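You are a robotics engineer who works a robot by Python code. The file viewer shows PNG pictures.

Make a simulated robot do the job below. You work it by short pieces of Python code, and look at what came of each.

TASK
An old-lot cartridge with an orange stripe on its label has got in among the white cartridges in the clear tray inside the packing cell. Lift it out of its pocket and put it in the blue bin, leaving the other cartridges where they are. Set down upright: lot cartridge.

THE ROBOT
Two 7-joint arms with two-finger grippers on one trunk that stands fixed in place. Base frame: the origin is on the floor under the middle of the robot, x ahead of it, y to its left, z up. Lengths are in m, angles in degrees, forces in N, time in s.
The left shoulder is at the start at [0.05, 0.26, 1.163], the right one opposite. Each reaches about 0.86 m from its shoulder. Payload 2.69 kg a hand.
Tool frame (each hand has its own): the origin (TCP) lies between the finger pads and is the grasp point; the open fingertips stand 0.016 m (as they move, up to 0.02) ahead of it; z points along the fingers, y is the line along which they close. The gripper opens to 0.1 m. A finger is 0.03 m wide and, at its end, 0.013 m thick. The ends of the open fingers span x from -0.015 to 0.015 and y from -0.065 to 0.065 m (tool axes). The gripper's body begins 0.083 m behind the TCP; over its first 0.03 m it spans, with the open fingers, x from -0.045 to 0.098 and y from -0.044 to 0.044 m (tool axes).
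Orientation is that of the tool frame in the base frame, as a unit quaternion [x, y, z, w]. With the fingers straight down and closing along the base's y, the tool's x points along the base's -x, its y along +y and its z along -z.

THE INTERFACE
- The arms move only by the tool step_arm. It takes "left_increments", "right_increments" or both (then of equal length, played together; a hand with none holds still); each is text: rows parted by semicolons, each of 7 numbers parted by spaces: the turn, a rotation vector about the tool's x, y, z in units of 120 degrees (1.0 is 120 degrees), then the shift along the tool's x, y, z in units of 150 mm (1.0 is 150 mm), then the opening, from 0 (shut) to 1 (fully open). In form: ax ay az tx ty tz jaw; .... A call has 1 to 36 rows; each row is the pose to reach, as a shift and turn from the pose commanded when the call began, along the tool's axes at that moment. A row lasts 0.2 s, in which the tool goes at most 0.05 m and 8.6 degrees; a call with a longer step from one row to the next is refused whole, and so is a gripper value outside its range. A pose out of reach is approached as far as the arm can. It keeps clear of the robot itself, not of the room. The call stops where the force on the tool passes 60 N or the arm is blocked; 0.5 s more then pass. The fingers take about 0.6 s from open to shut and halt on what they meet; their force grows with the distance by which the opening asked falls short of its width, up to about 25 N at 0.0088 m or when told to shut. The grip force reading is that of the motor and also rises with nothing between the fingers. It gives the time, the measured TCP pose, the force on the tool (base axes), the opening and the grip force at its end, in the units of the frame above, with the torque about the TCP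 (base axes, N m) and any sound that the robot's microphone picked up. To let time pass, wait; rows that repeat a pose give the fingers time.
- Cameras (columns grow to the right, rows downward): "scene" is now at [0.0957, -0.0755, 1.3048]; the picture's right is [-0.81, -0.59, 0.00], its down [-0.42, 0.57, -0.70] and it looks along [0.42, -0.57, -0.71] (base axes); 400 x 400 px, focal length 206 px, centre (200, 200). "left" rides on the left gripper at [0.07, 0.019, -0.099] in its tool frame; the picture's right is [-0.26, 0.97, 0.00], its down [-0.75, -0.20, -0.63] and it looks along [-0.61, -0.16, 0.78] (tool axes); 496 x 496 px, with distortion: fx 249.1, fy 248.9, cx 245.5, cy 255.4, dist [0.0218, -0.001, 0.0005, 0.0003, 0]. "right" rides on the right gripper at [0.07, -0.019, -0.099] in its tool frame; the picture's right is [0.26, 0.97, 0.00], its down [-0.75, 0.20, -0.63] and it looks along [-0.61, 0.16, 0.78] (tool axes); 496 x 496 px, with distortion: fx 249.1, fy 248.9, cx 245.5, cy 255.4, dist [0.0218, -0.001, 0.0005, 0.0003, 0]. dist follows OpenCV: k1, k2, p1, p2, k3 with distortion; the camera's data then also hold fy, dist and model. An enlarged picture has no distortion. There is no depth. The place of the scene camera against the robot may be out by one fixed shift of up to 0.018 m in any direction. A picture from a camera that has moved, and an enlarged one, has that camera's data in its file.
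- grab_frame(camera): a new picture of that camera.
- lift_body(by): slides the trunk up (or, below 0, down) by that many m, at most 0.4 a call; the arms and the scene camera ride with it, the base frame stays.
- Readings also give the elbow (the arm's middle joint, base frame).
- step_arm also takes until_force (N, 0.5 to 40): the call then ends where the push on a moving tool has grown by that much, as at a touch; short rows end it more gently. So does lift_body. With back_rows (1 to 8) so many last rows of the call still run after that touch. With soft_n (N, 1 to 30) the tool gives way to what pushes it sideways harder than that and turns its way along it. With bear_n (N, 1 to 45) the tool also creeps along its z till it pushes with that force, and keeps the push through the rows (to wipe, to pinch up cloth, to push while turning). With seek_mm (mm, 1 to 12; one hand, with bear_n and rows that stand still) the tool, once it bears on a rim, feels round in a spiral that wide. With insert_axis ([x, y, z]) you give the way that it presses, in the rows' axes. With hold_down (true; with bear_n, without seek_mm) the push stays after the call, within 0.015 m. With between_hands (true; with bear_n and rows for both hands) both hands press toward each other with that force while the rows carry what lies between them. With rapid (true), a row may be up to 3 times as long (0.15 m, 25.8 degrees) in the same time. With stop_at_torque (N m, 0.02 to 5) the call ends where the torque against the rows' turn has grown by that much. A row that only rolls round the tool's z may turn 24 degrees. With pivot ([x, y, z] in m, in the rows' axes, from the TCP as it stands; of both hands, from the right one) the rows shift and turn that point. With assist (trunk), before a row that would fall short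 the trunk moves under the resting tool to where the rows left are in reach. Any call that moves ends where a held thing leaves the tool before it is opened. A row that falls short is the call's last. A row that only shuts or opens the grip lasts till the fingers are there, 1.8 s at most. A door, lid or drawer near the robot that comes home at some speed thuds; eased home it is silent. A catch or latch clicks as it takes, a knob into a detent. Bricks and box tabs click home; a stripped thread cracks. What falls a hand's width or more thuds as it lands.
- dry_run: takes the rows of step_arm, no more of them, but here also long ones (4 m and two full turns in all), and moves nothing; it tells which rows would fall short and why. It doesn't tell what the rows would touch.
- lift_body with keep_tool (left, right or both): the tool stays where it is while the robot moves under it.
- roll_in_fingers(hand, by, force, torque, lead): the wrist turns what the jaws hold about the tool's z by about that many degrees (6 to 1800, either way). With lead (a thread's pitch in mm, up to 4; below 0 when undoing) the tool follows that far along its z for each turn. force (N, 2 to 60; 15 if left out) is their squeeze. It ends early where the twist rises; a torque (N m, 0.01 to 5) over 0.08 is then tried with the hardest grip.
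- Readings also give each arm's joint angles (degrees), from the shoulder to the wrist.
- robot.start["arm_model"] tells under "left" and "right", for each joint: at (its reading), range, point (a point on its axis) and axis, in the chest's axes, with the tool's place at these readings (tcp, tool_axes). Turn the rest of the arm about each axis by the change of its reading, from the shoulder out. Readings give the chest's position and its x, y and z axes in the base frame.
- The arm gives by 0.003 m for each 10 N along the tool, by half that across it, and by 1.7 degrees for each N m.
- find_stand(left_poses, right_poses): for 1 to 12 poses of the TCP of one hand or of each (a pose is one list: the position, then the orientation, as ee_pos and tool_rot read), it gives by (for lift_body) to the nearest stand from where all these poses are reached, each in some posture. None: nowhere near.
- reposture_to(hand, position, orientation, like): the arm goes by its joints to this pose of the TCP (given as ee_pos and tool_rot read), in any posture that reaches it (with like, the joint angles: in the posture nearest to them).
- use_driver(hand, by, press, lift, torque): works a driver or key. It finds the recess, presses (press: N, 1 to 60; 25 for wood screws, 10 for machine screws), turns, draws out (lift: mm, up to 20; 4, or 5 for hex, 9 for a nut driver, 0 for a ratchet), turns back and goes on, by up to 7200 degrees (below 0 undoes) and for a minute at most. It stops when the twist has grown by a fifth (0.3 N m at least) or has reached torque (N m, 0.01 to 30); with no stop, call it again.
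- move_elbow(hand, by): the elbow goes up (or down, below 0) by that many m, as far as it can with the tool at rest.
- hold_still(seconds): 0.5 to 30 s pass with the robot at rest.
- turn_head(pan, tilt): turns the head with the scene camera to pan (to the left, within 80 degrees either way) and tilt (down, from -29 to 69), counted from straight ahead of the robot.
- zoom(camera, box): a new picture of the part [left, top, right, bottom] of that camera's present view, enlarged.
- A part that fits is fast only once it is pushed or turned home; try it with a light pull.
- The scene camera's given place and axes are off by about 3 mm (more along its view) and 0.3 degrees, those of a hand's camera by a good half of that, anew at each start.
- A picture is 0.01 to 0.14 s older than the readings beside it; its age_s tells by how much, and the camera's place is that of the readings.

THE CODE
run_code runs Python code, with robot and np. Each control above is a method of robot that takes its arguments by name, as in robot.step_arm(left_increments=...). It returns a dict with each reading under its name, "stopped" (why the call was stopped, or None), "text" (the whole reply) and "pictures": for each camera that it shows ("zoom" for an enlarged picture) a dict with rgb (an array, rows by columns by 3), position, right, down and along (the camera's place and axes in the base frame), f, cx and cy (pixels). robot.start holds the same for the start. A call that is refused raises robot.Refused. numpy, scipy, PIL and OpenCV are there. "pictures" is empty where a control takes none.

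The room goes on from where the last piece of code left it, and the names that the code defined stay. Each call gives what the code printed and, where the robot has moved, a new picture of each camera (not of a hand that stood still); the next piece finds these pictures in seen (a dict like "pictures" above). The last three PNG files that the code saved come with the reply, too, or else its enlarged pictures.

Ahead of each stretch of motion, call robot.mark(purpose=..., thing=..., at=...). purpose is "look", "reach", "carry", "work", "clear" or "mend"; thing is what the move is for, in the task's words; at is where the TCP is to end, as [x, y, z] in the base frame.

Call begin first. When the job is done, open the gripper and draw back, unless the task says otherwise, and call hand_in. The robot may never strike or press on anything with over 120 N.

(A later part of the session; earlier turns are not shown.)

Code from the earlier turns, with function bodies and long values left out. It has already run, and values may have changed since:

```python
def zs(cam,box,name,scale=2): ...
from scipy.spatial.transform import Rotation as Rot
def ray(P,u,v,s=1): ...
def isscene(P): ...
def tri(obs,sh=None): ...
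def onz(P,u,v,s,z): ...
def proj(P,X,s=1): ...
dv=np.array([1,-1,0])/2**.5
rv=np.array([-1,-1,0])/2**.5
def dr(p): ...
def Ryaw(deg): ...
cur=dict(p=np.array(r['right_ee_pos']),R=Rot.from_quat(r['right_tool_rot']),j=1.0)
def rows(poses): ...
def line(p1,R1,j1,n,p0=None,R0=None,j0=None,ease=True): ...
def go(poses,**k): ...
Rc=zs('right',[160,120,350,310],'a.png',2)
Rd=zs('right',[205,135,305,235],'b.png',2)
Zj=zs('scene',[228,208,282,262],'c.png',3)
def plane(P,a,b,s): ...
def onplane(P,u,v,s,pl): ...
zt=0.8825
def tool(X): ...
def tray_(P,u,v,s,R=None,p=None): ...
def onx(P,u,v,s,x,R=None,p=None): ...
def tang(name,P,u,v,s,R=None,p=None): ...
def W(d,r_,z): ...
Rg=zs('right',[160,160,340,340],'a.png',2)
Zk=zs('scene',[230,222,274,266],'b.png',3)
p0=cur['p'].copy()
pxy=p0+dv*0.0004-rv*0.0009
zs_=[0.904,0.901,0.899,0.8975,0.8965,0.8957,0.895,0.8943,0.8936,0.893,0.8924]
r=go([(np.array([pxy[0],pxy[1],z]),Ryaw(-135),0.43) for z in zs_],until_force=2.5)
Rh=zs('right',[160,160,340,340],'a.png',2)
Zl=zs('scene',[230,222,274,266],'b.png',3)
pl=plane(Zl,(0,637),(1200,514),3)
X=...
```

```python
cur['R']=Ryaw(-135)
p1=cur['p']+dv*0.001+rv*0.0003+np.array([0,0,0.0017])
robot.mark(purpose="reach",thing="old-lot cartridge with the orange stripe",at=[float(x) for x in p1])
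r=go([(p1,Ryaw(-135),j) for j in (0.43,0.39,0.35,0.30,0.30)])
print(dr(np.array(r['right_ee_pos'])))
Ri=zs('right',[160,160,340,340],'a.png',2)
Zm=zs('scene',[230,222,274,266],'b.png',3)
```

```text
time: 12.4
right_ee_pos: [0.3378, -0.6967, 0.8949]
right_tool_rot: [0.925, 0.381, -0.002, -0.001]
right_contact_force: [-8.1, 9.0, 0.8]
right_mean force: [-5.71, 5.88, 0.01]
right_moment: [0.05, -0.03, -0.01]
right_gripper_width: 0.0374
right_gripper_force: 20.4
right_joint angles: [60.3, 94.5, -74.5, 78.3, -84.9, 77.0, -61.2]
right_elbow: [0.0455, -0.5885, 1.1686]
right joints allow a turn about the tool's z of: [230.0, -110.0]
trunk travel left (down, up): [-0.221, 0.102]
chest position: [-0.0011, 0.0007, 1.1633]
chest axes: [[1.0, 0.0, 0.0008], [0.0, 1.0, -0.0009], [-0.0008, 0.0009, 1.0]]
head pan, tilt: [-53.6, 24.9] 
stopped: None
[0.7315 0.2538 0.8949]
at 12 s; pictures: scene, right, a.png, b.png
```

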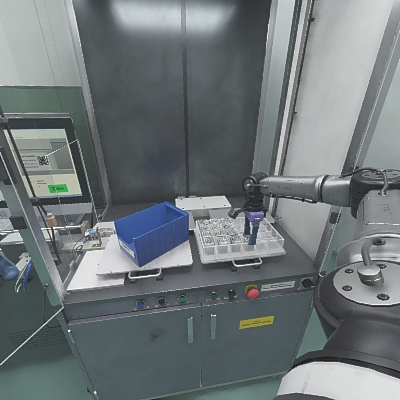

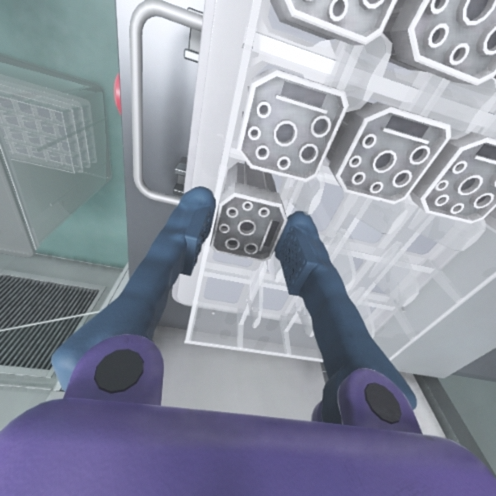

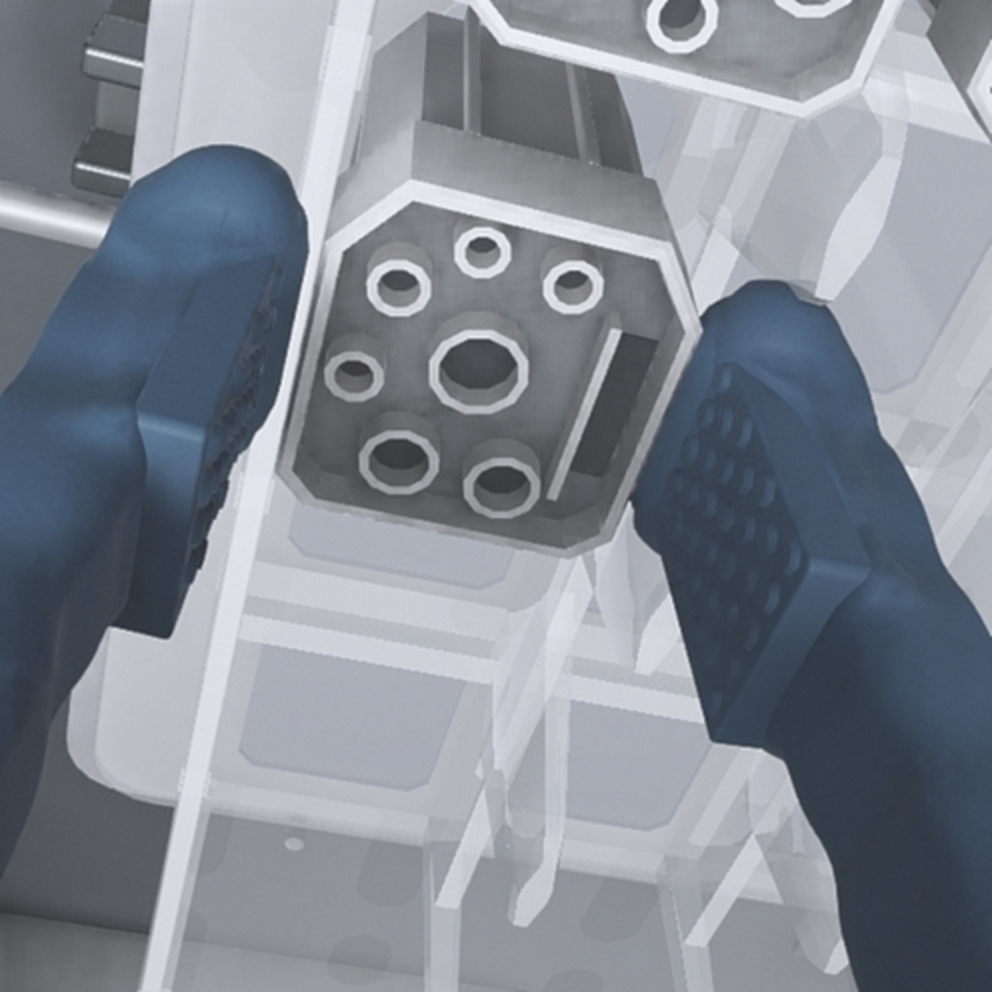

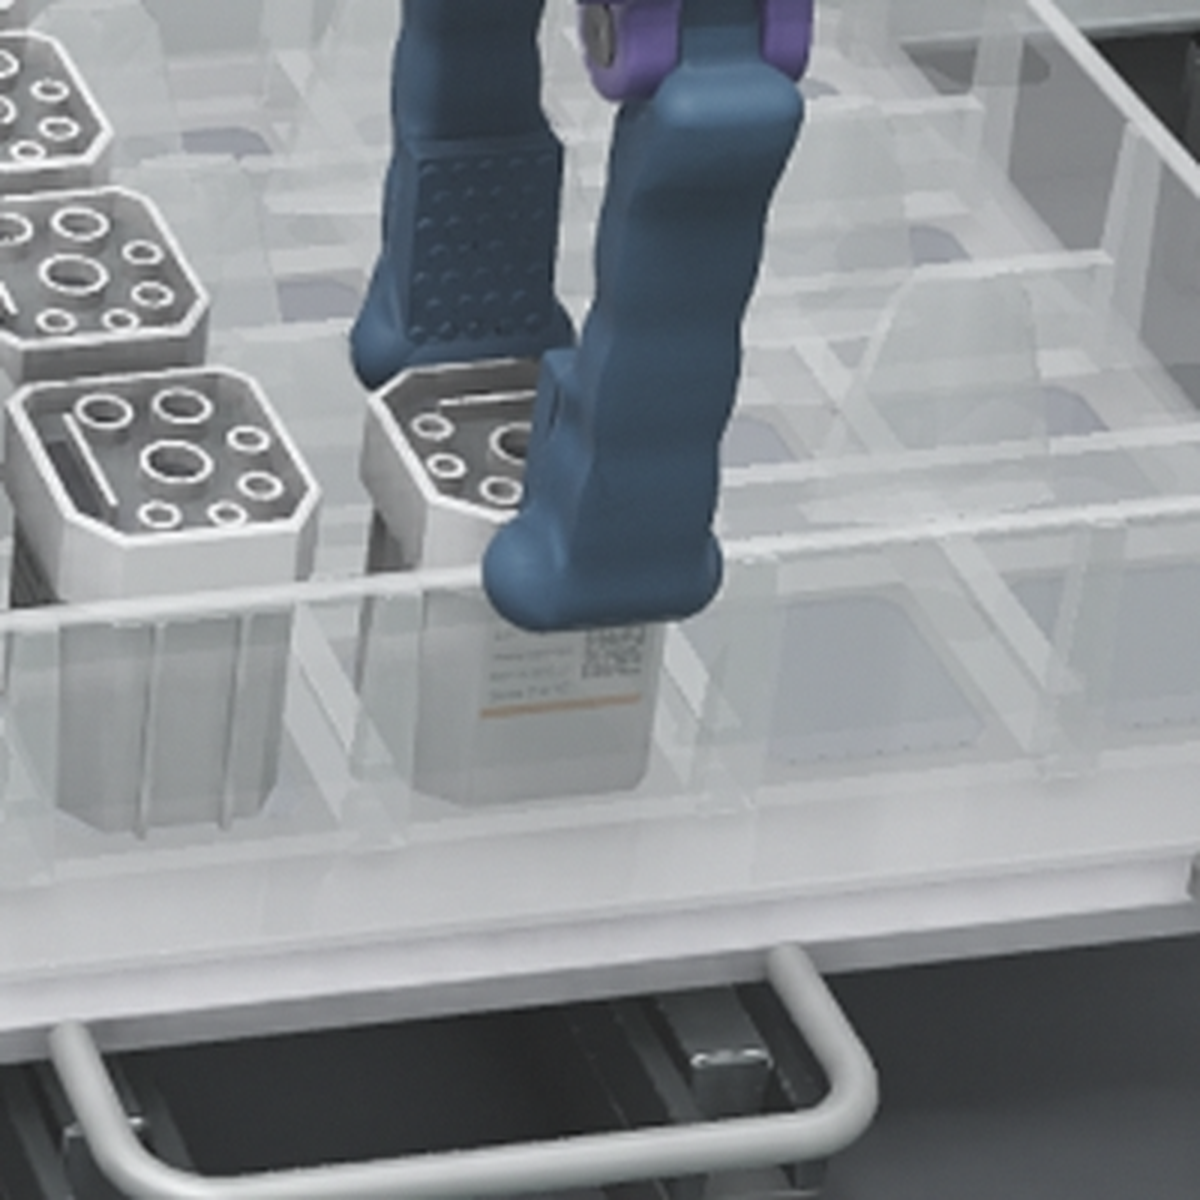

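```python
pa=W(0.7335,0.2545,0.8922);pb=W(0.7330,0.2545,0.8948)
robot.mark(purpose="mend",thing="old-lot cartridge: free the fingertip from the tray's rim",at=[float(x) for x in pb])
R0=Ryaw(-135)
r=go([((cur['p']+pa)/2,R0,0.33),(pa,R0,0.37),(pa,R0,0.43),(pa,R0,0.49),(pa,R0,0.49),((pa+pb)/2,R0,0.49),(pb,R0,0.49)])
print(dr(np.array(r['right_ee_pos'])))
Rj=zs('right',[160,160,340,340],'a.png',2)
Zn=zs('scene',[230,222,274,266],'b.png',3)
```

```text
time: 14.5
right_ee_pos: [0.3392, -0.697, 0.8966]
right_tool_rot: [0.924, 0.382, 0.001, 0.0]
right_contact_force: [0.1, -0.4, -0.1]
right_moment: [-0.01, -0.02, -0.01]
right_gripper_width: 0.0492
right_gripper_force: 0.1
right_joint angles: [60.3, 94.8, -74.3, 78.4, -84.7, 76.8, -61.5]
right_elbow: [0.0435, -0.5899, 1.175]
right joints allow a turn about the tool's z of: [230.0, -110.0]
trunk travel left (down, up): [-0.221, 0.102]
chest position: [-0.0009, 0.0003, 1.1629]
chest axes: [[1.0, 0.0, 0.0001], [0.0, 1.0, -0.0002], [-0.0001, 0.0002, 1.0]]
head pan, tilt: [-53.6, 24.9] 
stopped: None
[0.7327 0.253  0.8966]
at 15 s; pictures: scene, right, a.png, b.png
```

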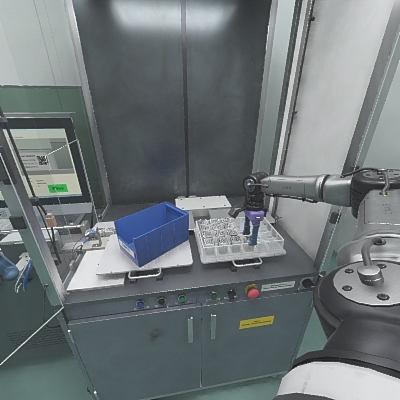

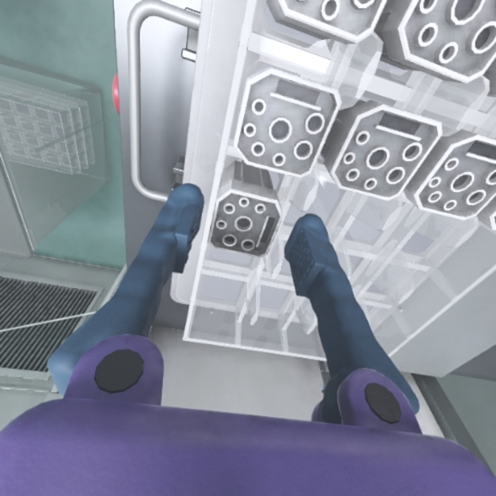

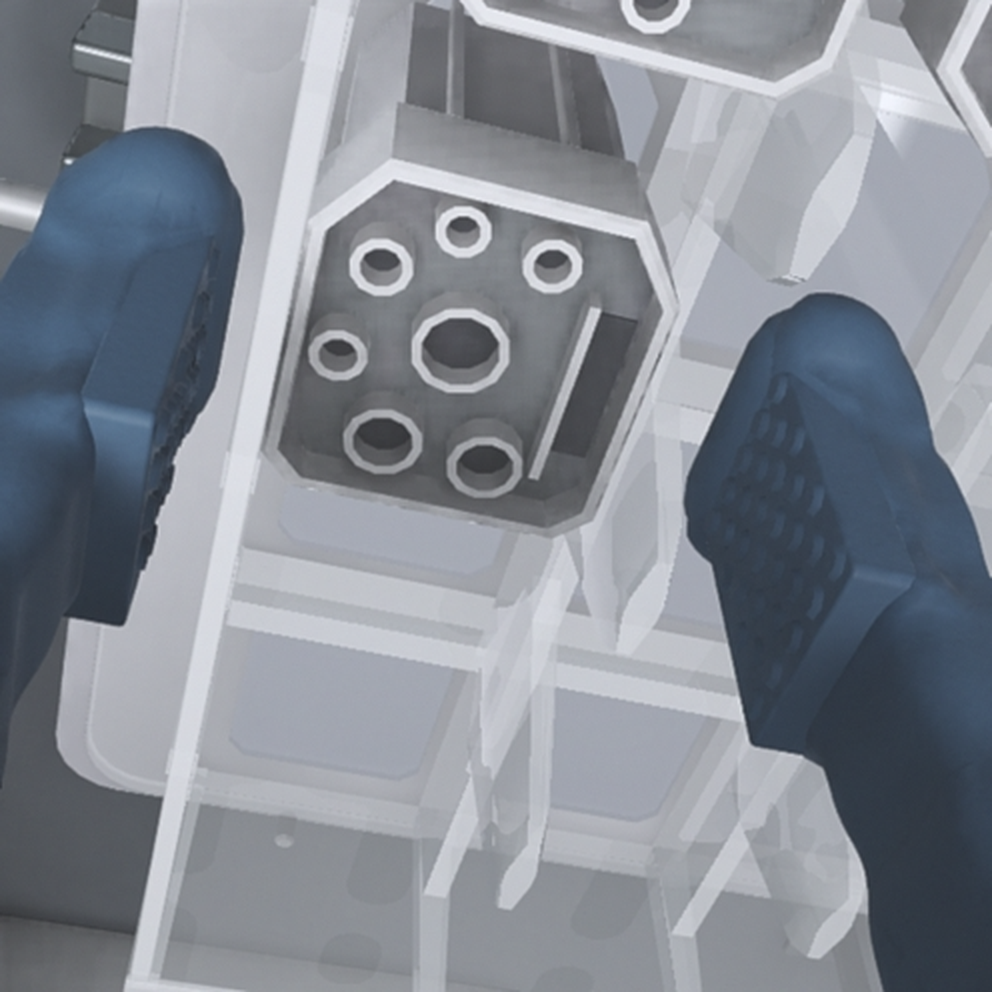

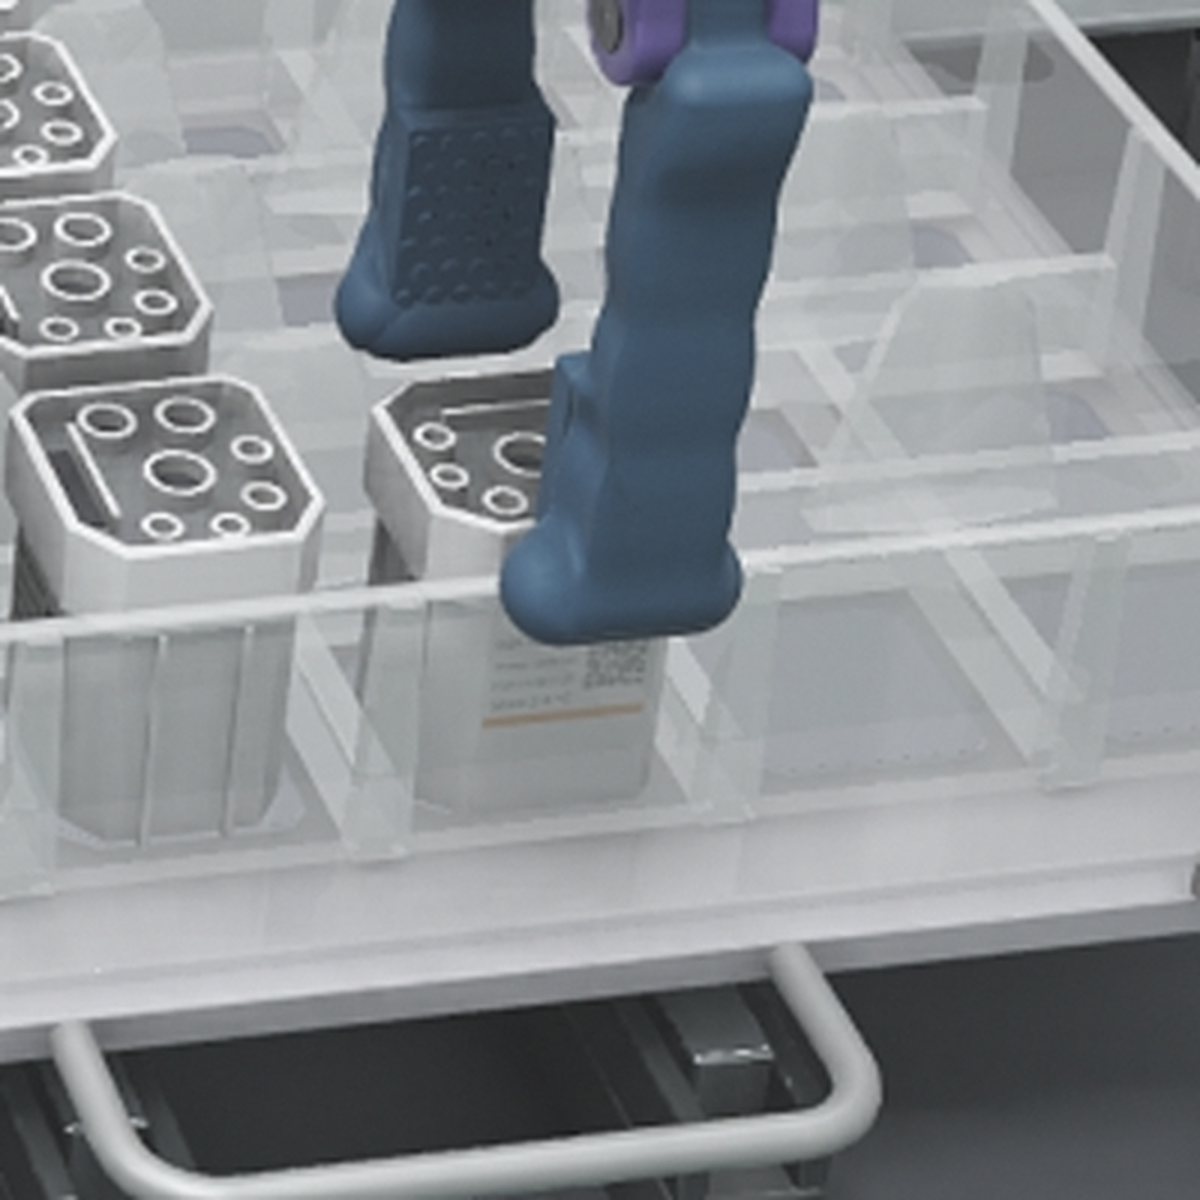

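```python
Rm=Rot.from_quat(r['right_tool_rot']);pm=np.array(r['right_ee_pos'])
print('cam in tool',tool(Rj['position']))
for o in ([(Zn,434,436,3),(Rj,552,266,2)],[(Zn,429,509,3),(Rj,392,158,2)],[(Zn,414,378,3),(Rj,679,311,2)],[(Zn,370,408,3),(Rj,647,225,2)],[(Zn,407,125,3),(Rj,855,572,2)],[(Zn,391,306,3),(Rj,787,373,2)]):
    X,e=tri(o);print(dr(X),tool(X),np.linalg.norm(e))
for u,v in ((309,222),(264,451),(679,311),(594,520),(392,158),(290,487)): print(tool(onz(Rj,u,v,2,zt)))
pl=plane(Zn,(0,635),(1200,514),3)
for uv in ((303,150),(197,660),(146,950)): 
    X=onplane(Rj,*uv,2,pl);print('rim',dr(X),tool(X))
tang('front lip',Rj,226,325,2);tang('back lip',Rj,717,410,2)
print('fin L end',tool(onz(Rj,788,283,2,0.884)),'fin R',tool(onz(Rj,660,562,2,0.884)))
# heights from apparent spacing of the rings, same camera
for n,P,a,b in (('touch',Rh,(492,254),(512,490)),('now',Rj,(463,231),(484,467)),('above',Rg,(482,179),(500,407))):
    print(n,np.linalg.norm(onz(P,*a,2,zt)-onz(P,*b,2,zt)),P['position'][2])
```

```text
cam in tool [ 0.0687 -0.0171 -0.0988]
[0.7383 0.2414 0.8825] [0.0115 0.0055 0.0141] 0.0004262449065052665
[0.7218 0.2347 0.883 ] [ 0.0183 -0.011   0.0136] 0.0003476883359590177
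[0.751  0.2429 0.883 ] [0.0101 0.0183 0.0136] 0.00077320986377304
[0.7451 0.2348 0.8832] [0.0182 0.0124 0.0135] 0.00015310031336386397
[0.7601 0.2419 0.9188] [ 0.0112  0.0274 -0.0222] 0.0006849353216800229
[0.7611 0.2431 0.8885] [0.0099 0.0284 0.0081] 7.134537228420946e-05
[ 0.0105 -0.0168  0.0141]
[-0.0155 -0.0165  0.0141]
[0.0104 0.0184 0.0141]
[-0.0155  0.0185  0.0141]
[ 0.0183 -0.0109  0.0141]
[-0.0194 -0.0132  0.0141]
rim [0.7141 0.2391 0.8754] [ 0.0138 -0.0186  0.0212]
rim [0.7135 0.306  0.8762] [-0.0531 -0.0192  0.0202]
rim [0.7142 0.3682 0.876 ] [-0.1152 -0.0183  0.0204]
front lip [(0.008, -0.0221), (0.012, -0.0223), (0.016, -0.0225), (0.02, -0.0227)]
back lip [(0.008, 0.0236), (0.012, 0.0251), (0.016, 0.0266), (0.02, 0.0282)]
fin L end [0.0165 0.0265 0.0127] fin R [-0.018   0.0266  0.0126]
touch 0.026409638592679724 0.992
now 0.026444165430999794 0.9955
above 0.026363183790049434 1.0058
at 15 s; pictures: none, as the robot has not moved
```

```python
p1=cur['p']-dv*0.0004+np.array([0,0,-0.0015])
robot.mark(purpose="reach",thing="old-lot cartridge with the orange stripe",at=[float(x) for x in p1])
r=go([(p1,R0,0.46),(p1,R0,0.43),(p1,R0,0.42)])
print(dr(np.array(r['right_ee_pos'])))
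Rk=zs('right',[160,160,340,340],'a.png',2)
Zo=zs('scene',[230,222,274,266],'b.png',3)
```

```text
time: 15.2
right_ee_pos: [0.3407, -0.6979, 0.8951]
right_tool_rot: [0.924, 0.382, 0.001, 0.0]
right_contact_force: [0.7, 0.0, 0.2]
right_mean force: [-0.19, 0.04, -0.21]
right_moment: [-0.01, 0.0, 0.0]
right_gripper_width: 0.0433
right_gripper_force: 0.0
right_joint angles: [60.2, 94.7, -74.4, 78.4, -84.6, 76.6, -61.5]
right_elbow: [0.0495, -0.5883, 1.1714]
right joints allow a turn about the tool's z of: [230.0, -110.0]
trunk travel left (down, up): [-0.221, 0.102]
chest position: [-0.0009, 0.0002, 1.1629]
chest axes: [[1.0, 0.0, 0.0], [0.0, 1.0, 0.0], [0.0, 0.0, 1.0]]
head pan, tilt: [-53.6, 24.9] 
stopped: None
[0.7344 0.2526 0.8951]
at 15 s; pictures: scene, right, a.png, b.png
```

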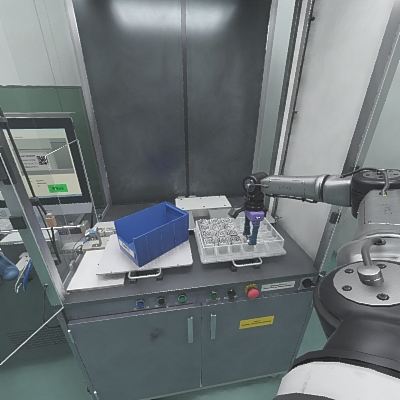

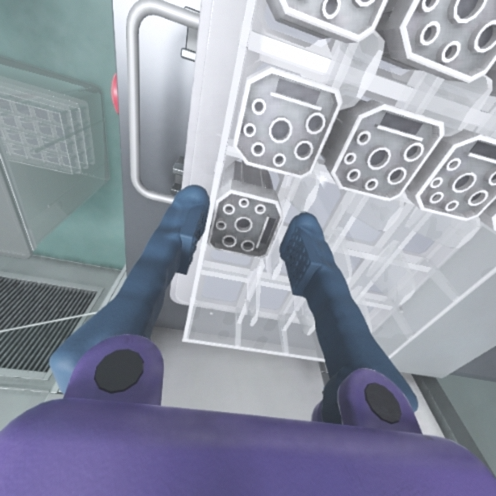

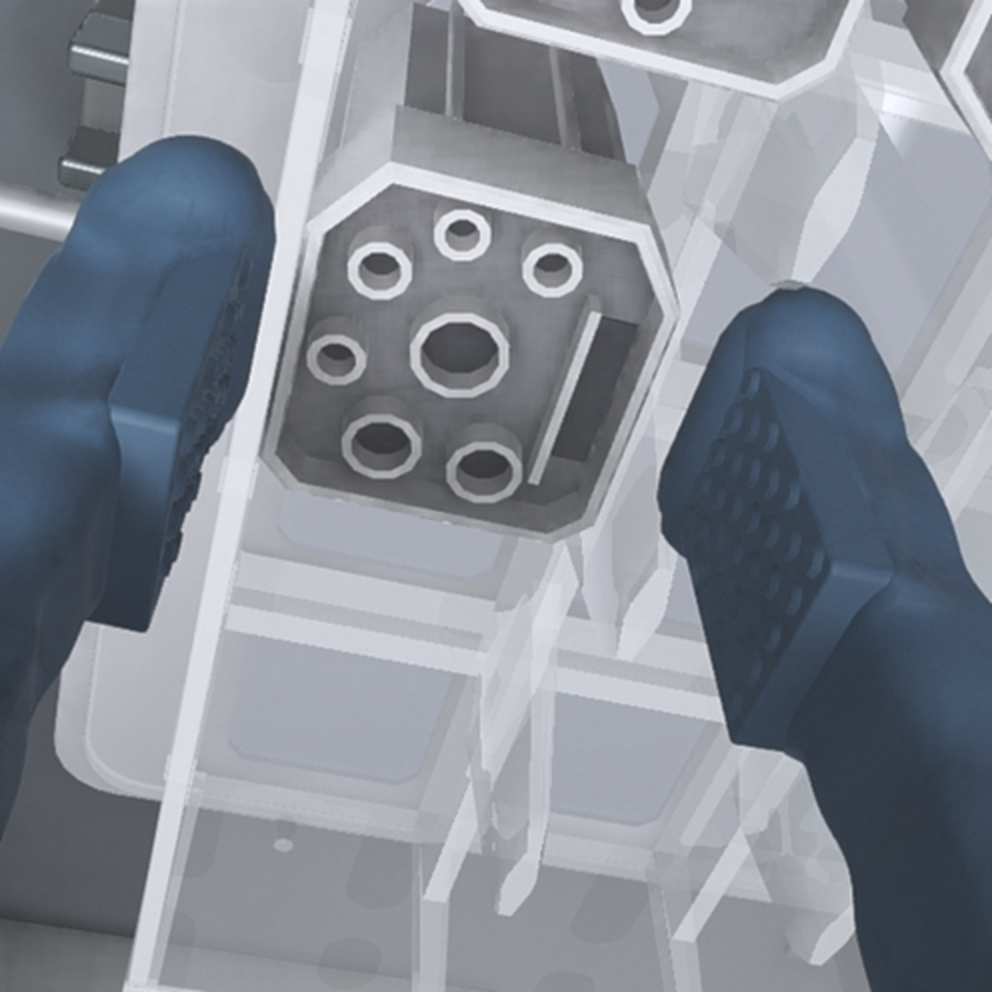

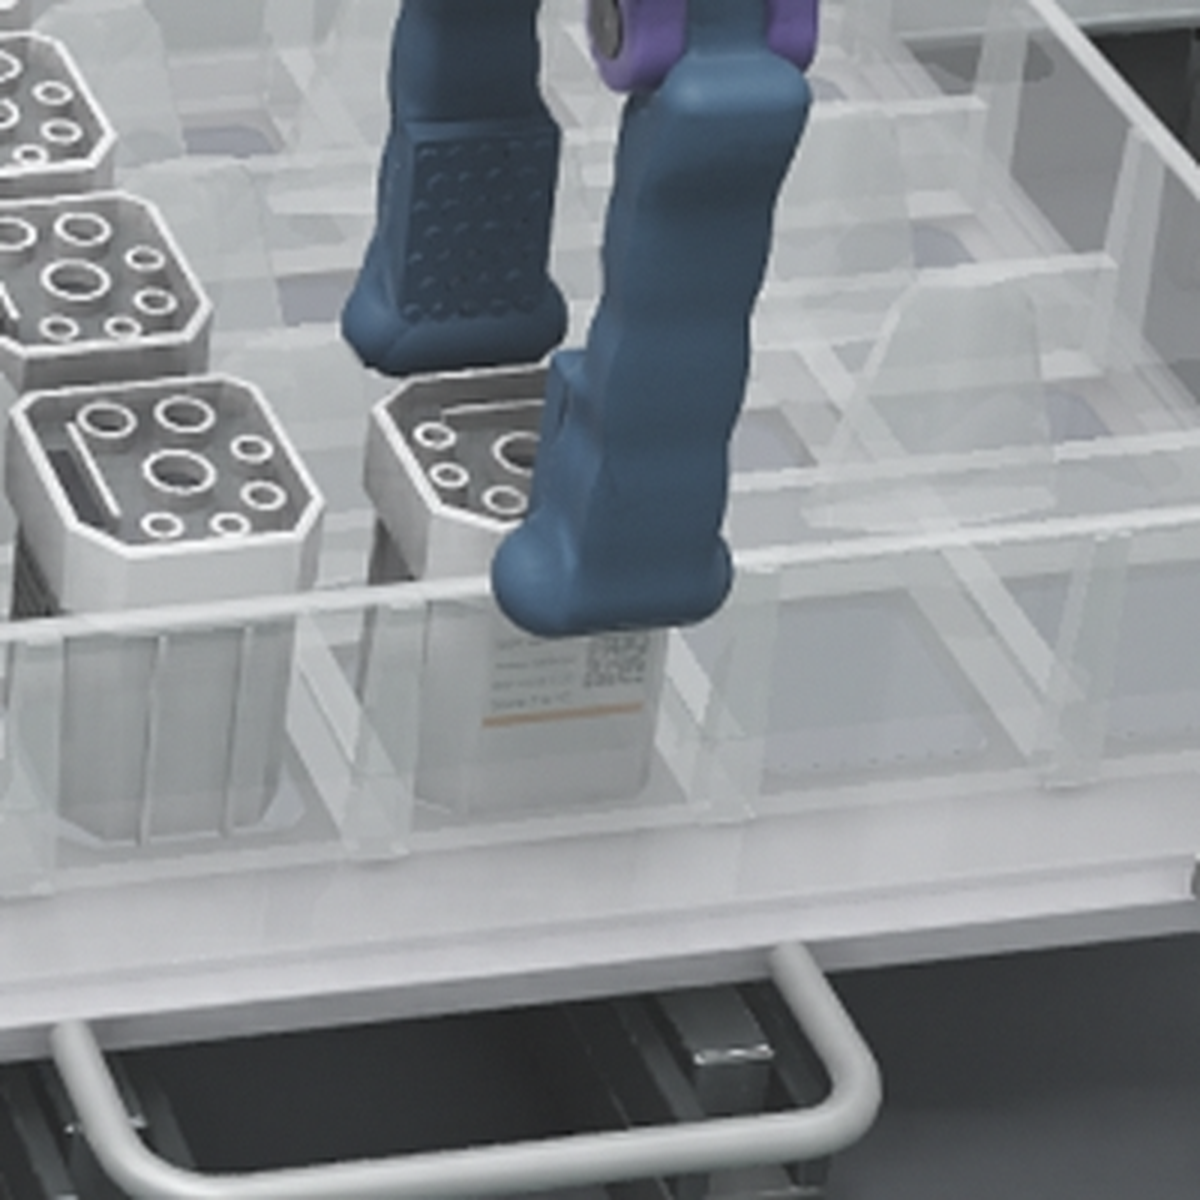

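```python
p1=cur['p']+np.array([0,0,0.0008])
robot.mark(purpose="reach",thing="old-lot cartridge with the orange stripe",at=[float(x) for x in p1])
r=go([(p1,R0,j) for j in (0.42,0.385,0.35,0.30,0.30)])
print(dr(np.array(r['right_ee_pos'])))
Rl=zs('right',[160,160,340,340],'a.png',2)
Zp=zs('scene',[230,222,274,266],'b.png',3)
```

```text
time: 16.8
right_ee_pos: [0.3387, -0.6983, 0.8934]
right_tool_rot: [0.924, 0.381, 0.0, -0.003]
right_contact_force: [-3.1, 2.3, 0.1]
right_mean force: [-1.96, 2.18, -0.18]
right_moment: [-0.03, 0.01, -0.04]
right_gripper_width: 0.036
right_gripper_force: 13.4
right_joint angles: [60.1, 94.7, -74.4, 78.4, -84.5, 76.8, -61.6]
right_elbow: [0.0495, -0.5883, 1.1714]
right joints allow a turn about the tool's z of: [230.0, -110.0]
trunk travel left (down, up): [-0.221, 0.102]
chest position: [-0.001, 0.0004, 1.1629]
chest axes: [[1.0, 0.0, 0.0002], [0.0, 1.0, -0.0002], [-0.0002, 0.0002, 1.0]]
head pan, tilt: [-53.6, 24.9] 
stopped: None
[0.7333 0.2543 0.8934]
at 17 s; pictures: scene, right, a.png, b.png
```

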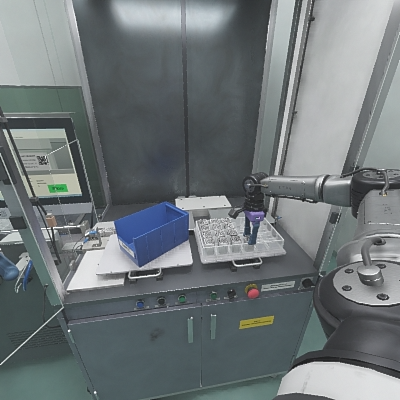

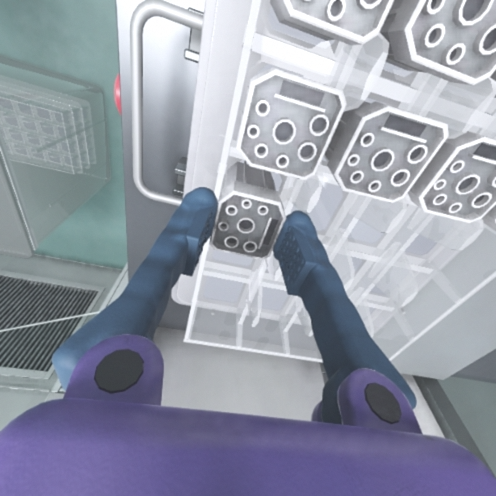

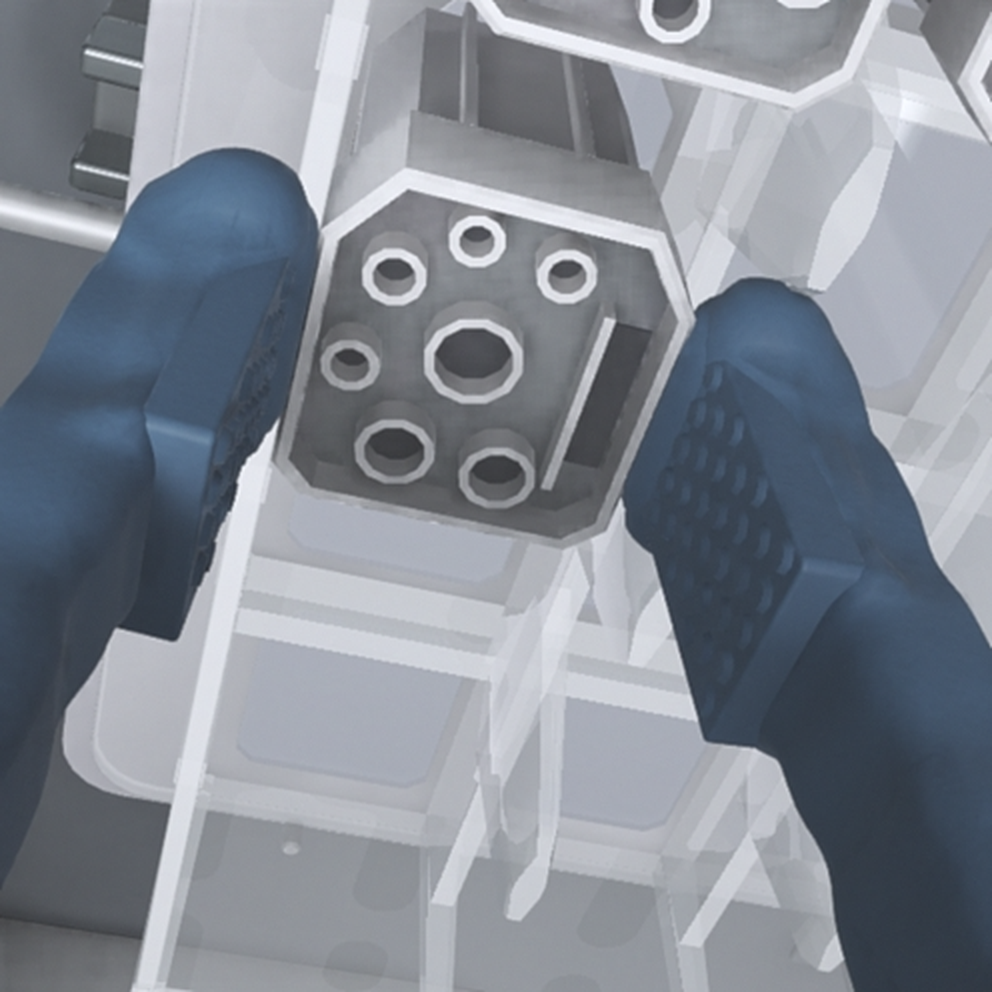

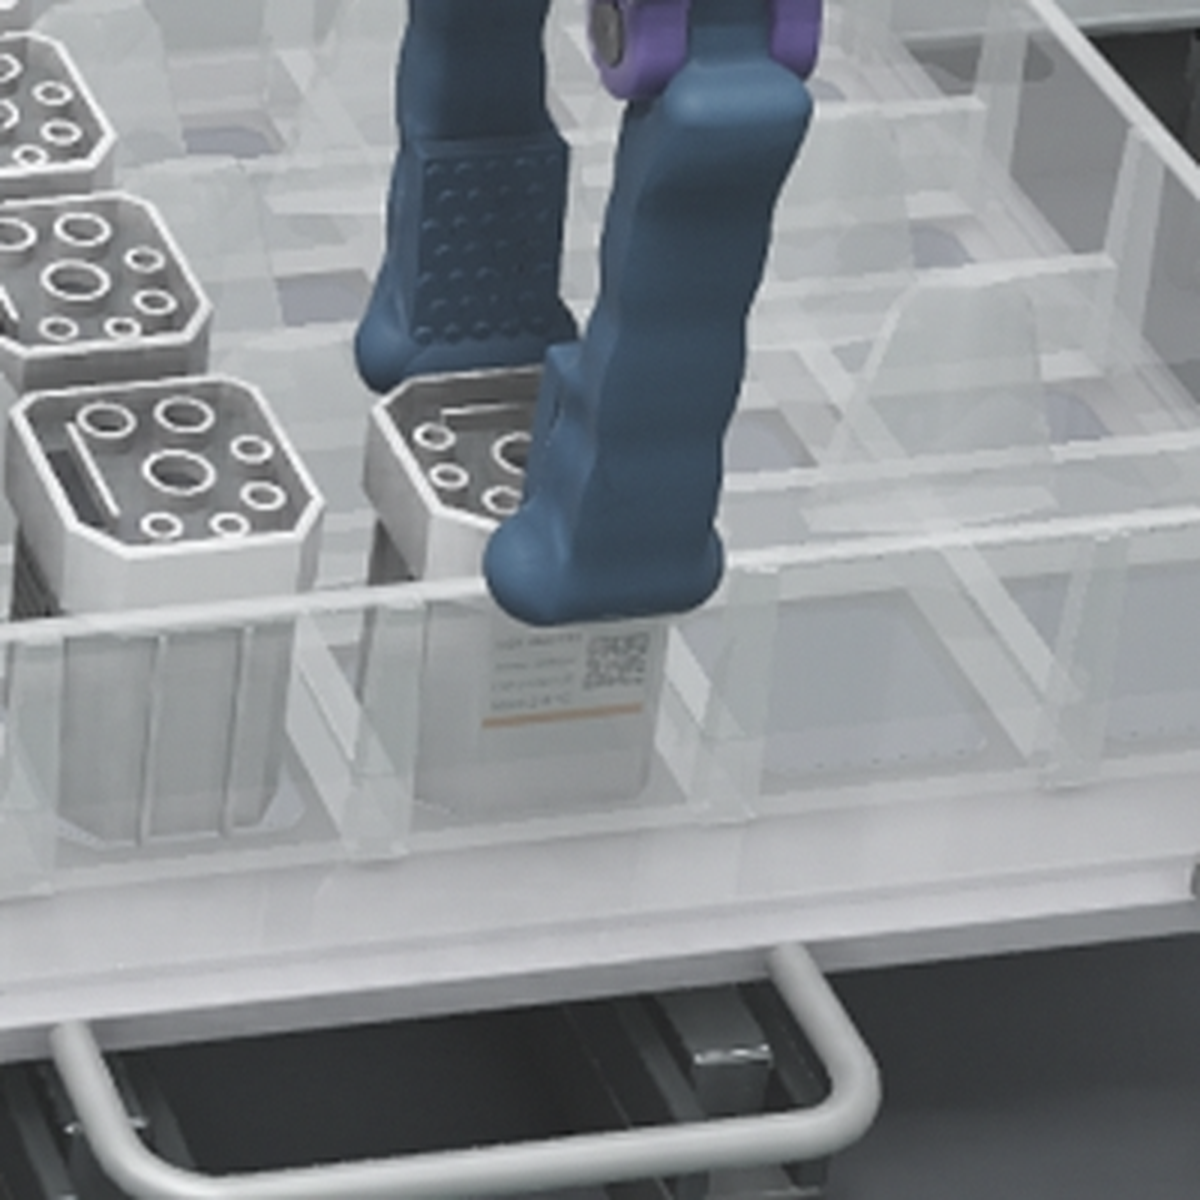

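```python
Rm_=zs('right',[180,180,250,250],'a.png',2)
Rn_=zs('right',[245,200,315,270],'b.png',2)
```

```text
at 17 s; pictures: a.png, b.png
```

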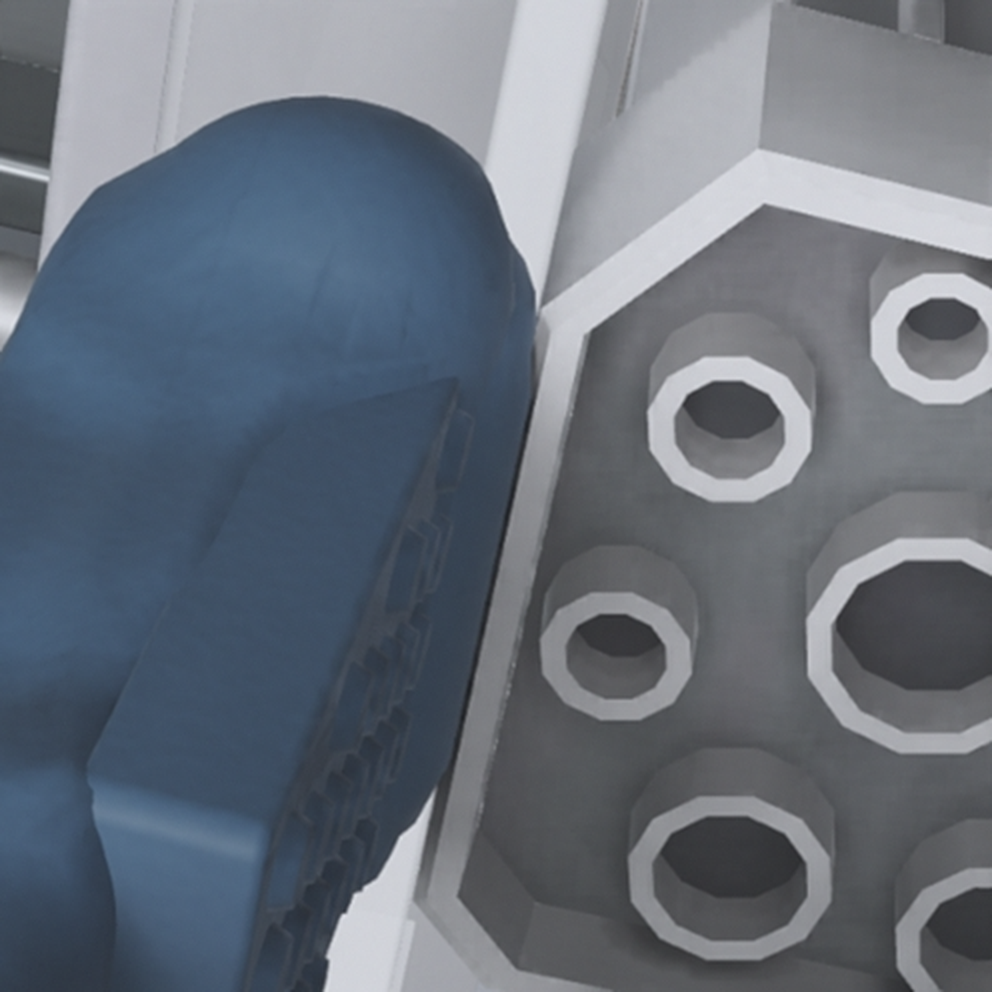

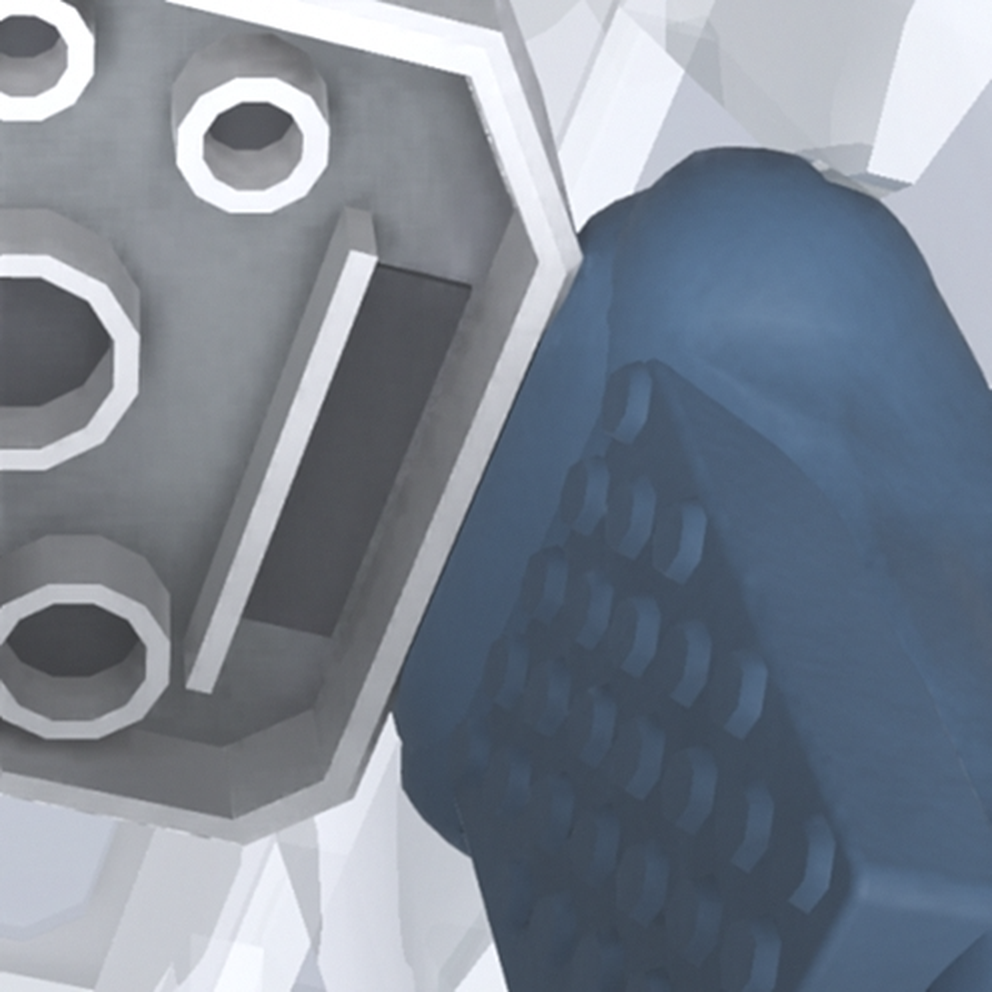

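```python
p1=cur['p']+np.array([0,0,0.0008])-dv*0.0005
robot.mark(purpose="mend",thing="old-lot cartridge: grip it above the tray's rim",at=[float(x) for x in p1])
r=go([(cur['p'],R0,0.39),(cur['p'],R0,0.39),(p1,R0,0.39)])
print(dr(np.array(r['right_ee_pos'])))
Ro=zs('right',[160,160,340,340],'a.png',2)
Zq=zs('scene',[230,222,274,266],'b.png',3)
```

```text
time: 17.6
right_ee_pos: [0.3398, -0.6975, 0.8955]
right_tool_rot: [0.924, 0.381, 0.001, -0.002]
right_contact_force: [-0.2, 0.1, -0.4]
right_moment: [0.03, -0.05, -0.02]
right_gripper_width: 0.0386
right_gripper_force: 0.1
right_joint angles: [60.2, 94.7, -74.2, 78.2, -84.6, 77.0, -61.7]
right_elbow: [0.0495, -0.5883, 1.1714]
right joints allow a turn about the tool's z of: [230.0, -110.0]
trunk travel left (down, up): [-0.221, 0.102]
chest position: [-0.0009, 0.0002, 1.1629]
chest axes: [[1.0, 0.0, 0.0], [0.0, 1.0, 0.0], [0.0, 0.0, 1.0]]
head pan, tilt: [-53.6, 24.9] 
stopped: None
[0.7335 0.2529 0.8955]
at 18 s; pictures: scene, a.png, b.png
```

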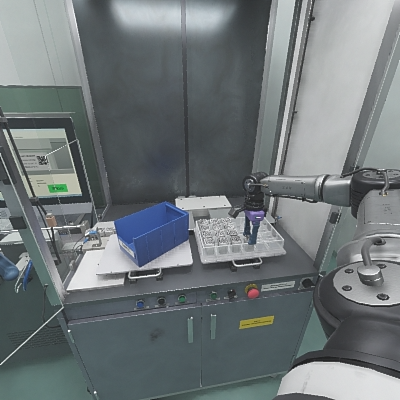

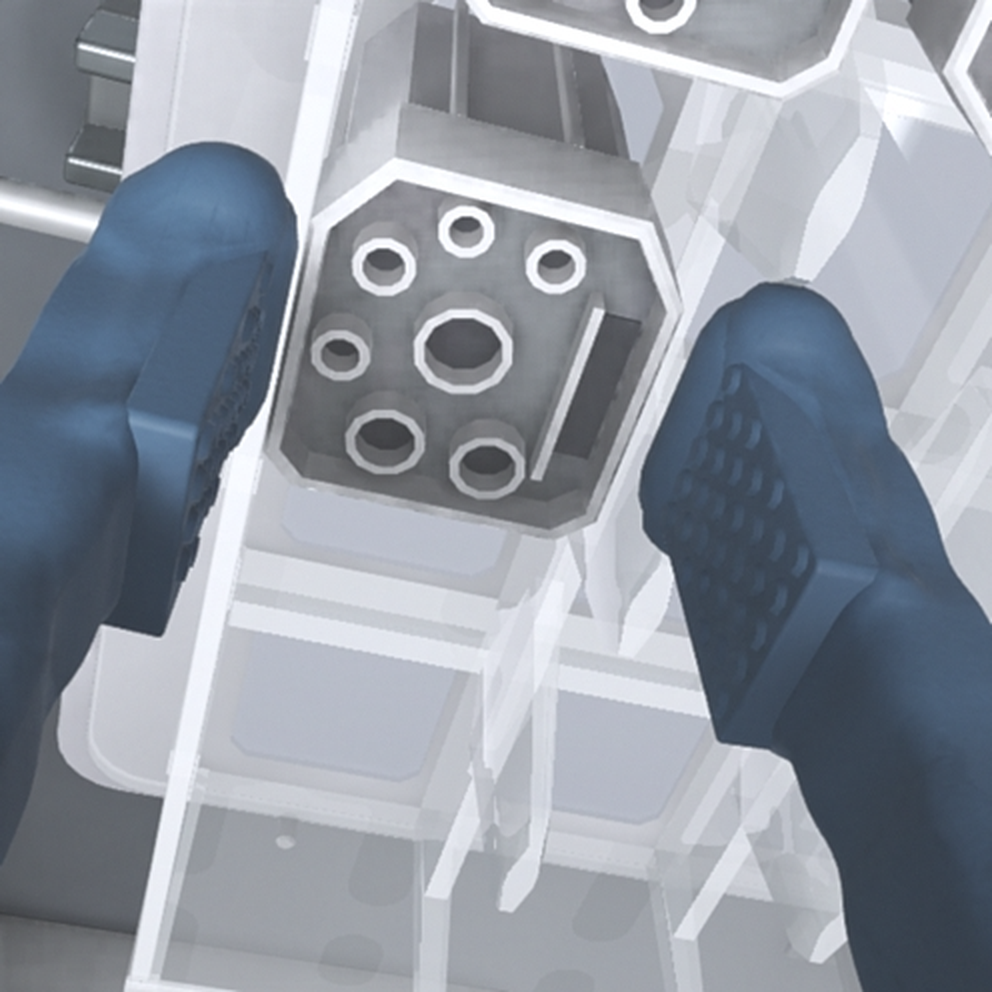

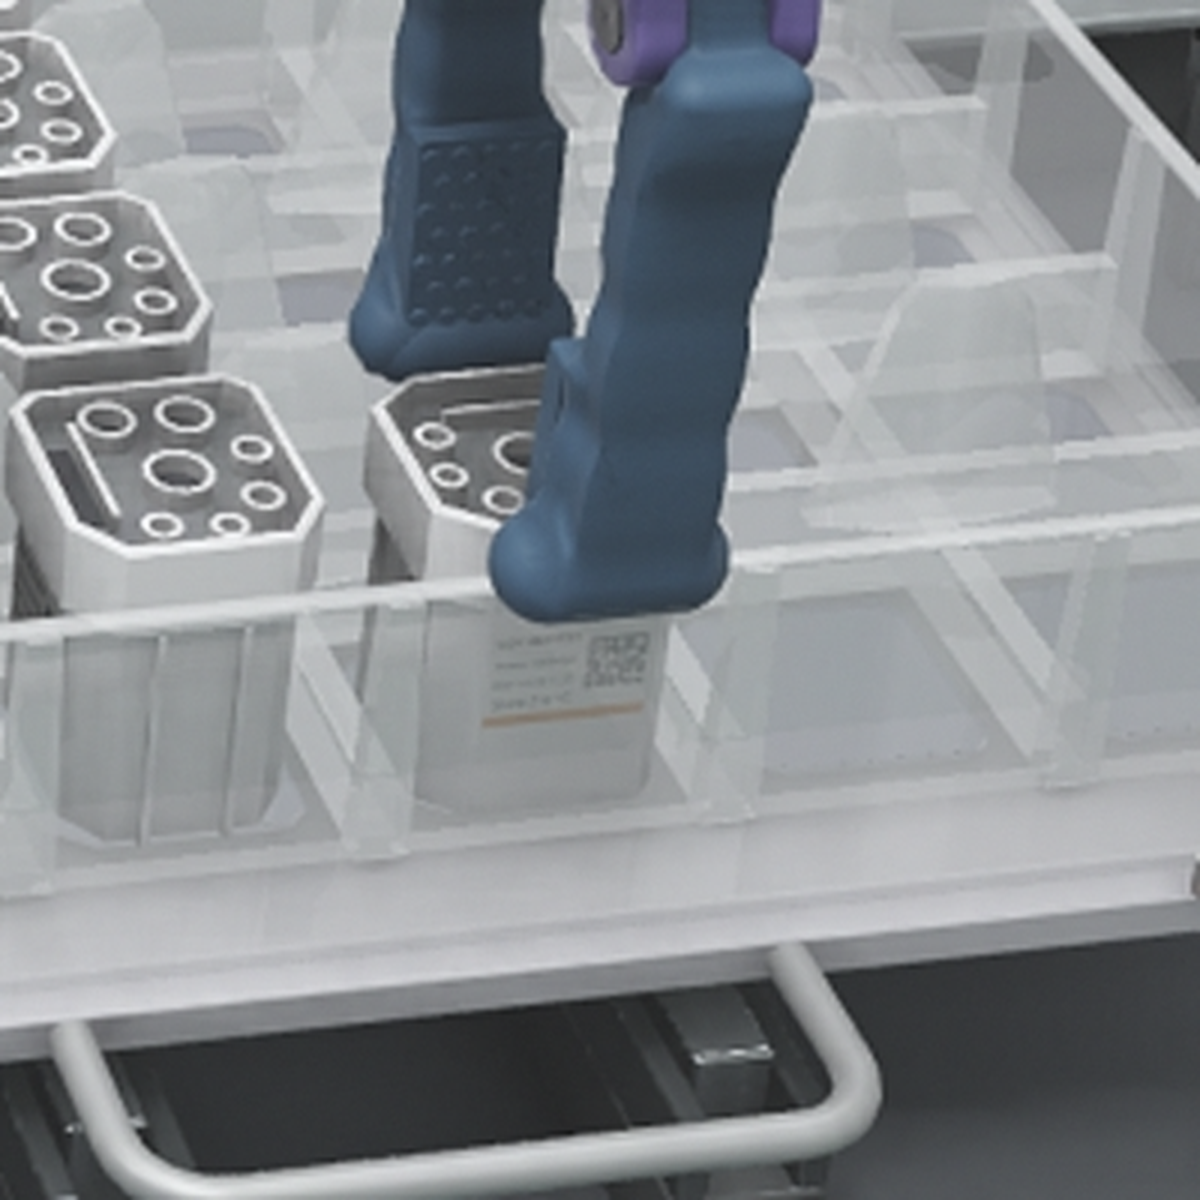

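```python
robot.mark(purpose="reach",thing="old-lot cartridge with the orange stripe",at=[float(x) for x in cur['p']])
r=go([(cur['p'],R0,j) for j in (0.35,0.30,0.30)])
print(dr(np.array(r['right_ee_pos'])))
Rp=zs('right',[160,160,340,340],'a.png',2)
Zr=zs('scene',[230,222,274,266],'b.png',3)
```

```text
time: 18.8
right_ee_pos: [0.3399, -0.6975, 0.8955]
right_tool_rot: [0.924, 0.381, 0.001, -0.002]
right_contact_force: [-0.2, 0.1, 0.8]
right_mean force: [-0.06, -0.07, 0.06]
right_moment: [0.01, 0.01, -0.04]
right_gripper_width: 0.036
right_gripper_force: 12.8
right_joint angles: [60.2, 94.6, -74.2, 78.2, -84.6, 77.0, -61.7]
right_elbow: [0.0495, -0.5883, 1.1714]
right joints allow a turn about the tool's z of: [230.0, -110.0]
trunk travel left (down, up): [-0.221, 0.102]
chest position: [-0.0009, 0.0002, 1.1629]
chest axes: [[1.0, 0.0, 0.0], [0.0, 1.0, 0.0], [0.0, 0.0, 1.0]]
head pan, tilt: [-53.6, 24.9] 
stopped: None
[0.7336 0.2529 0.8955]
at 19 s; pictures: scene, a.png, b.png
```

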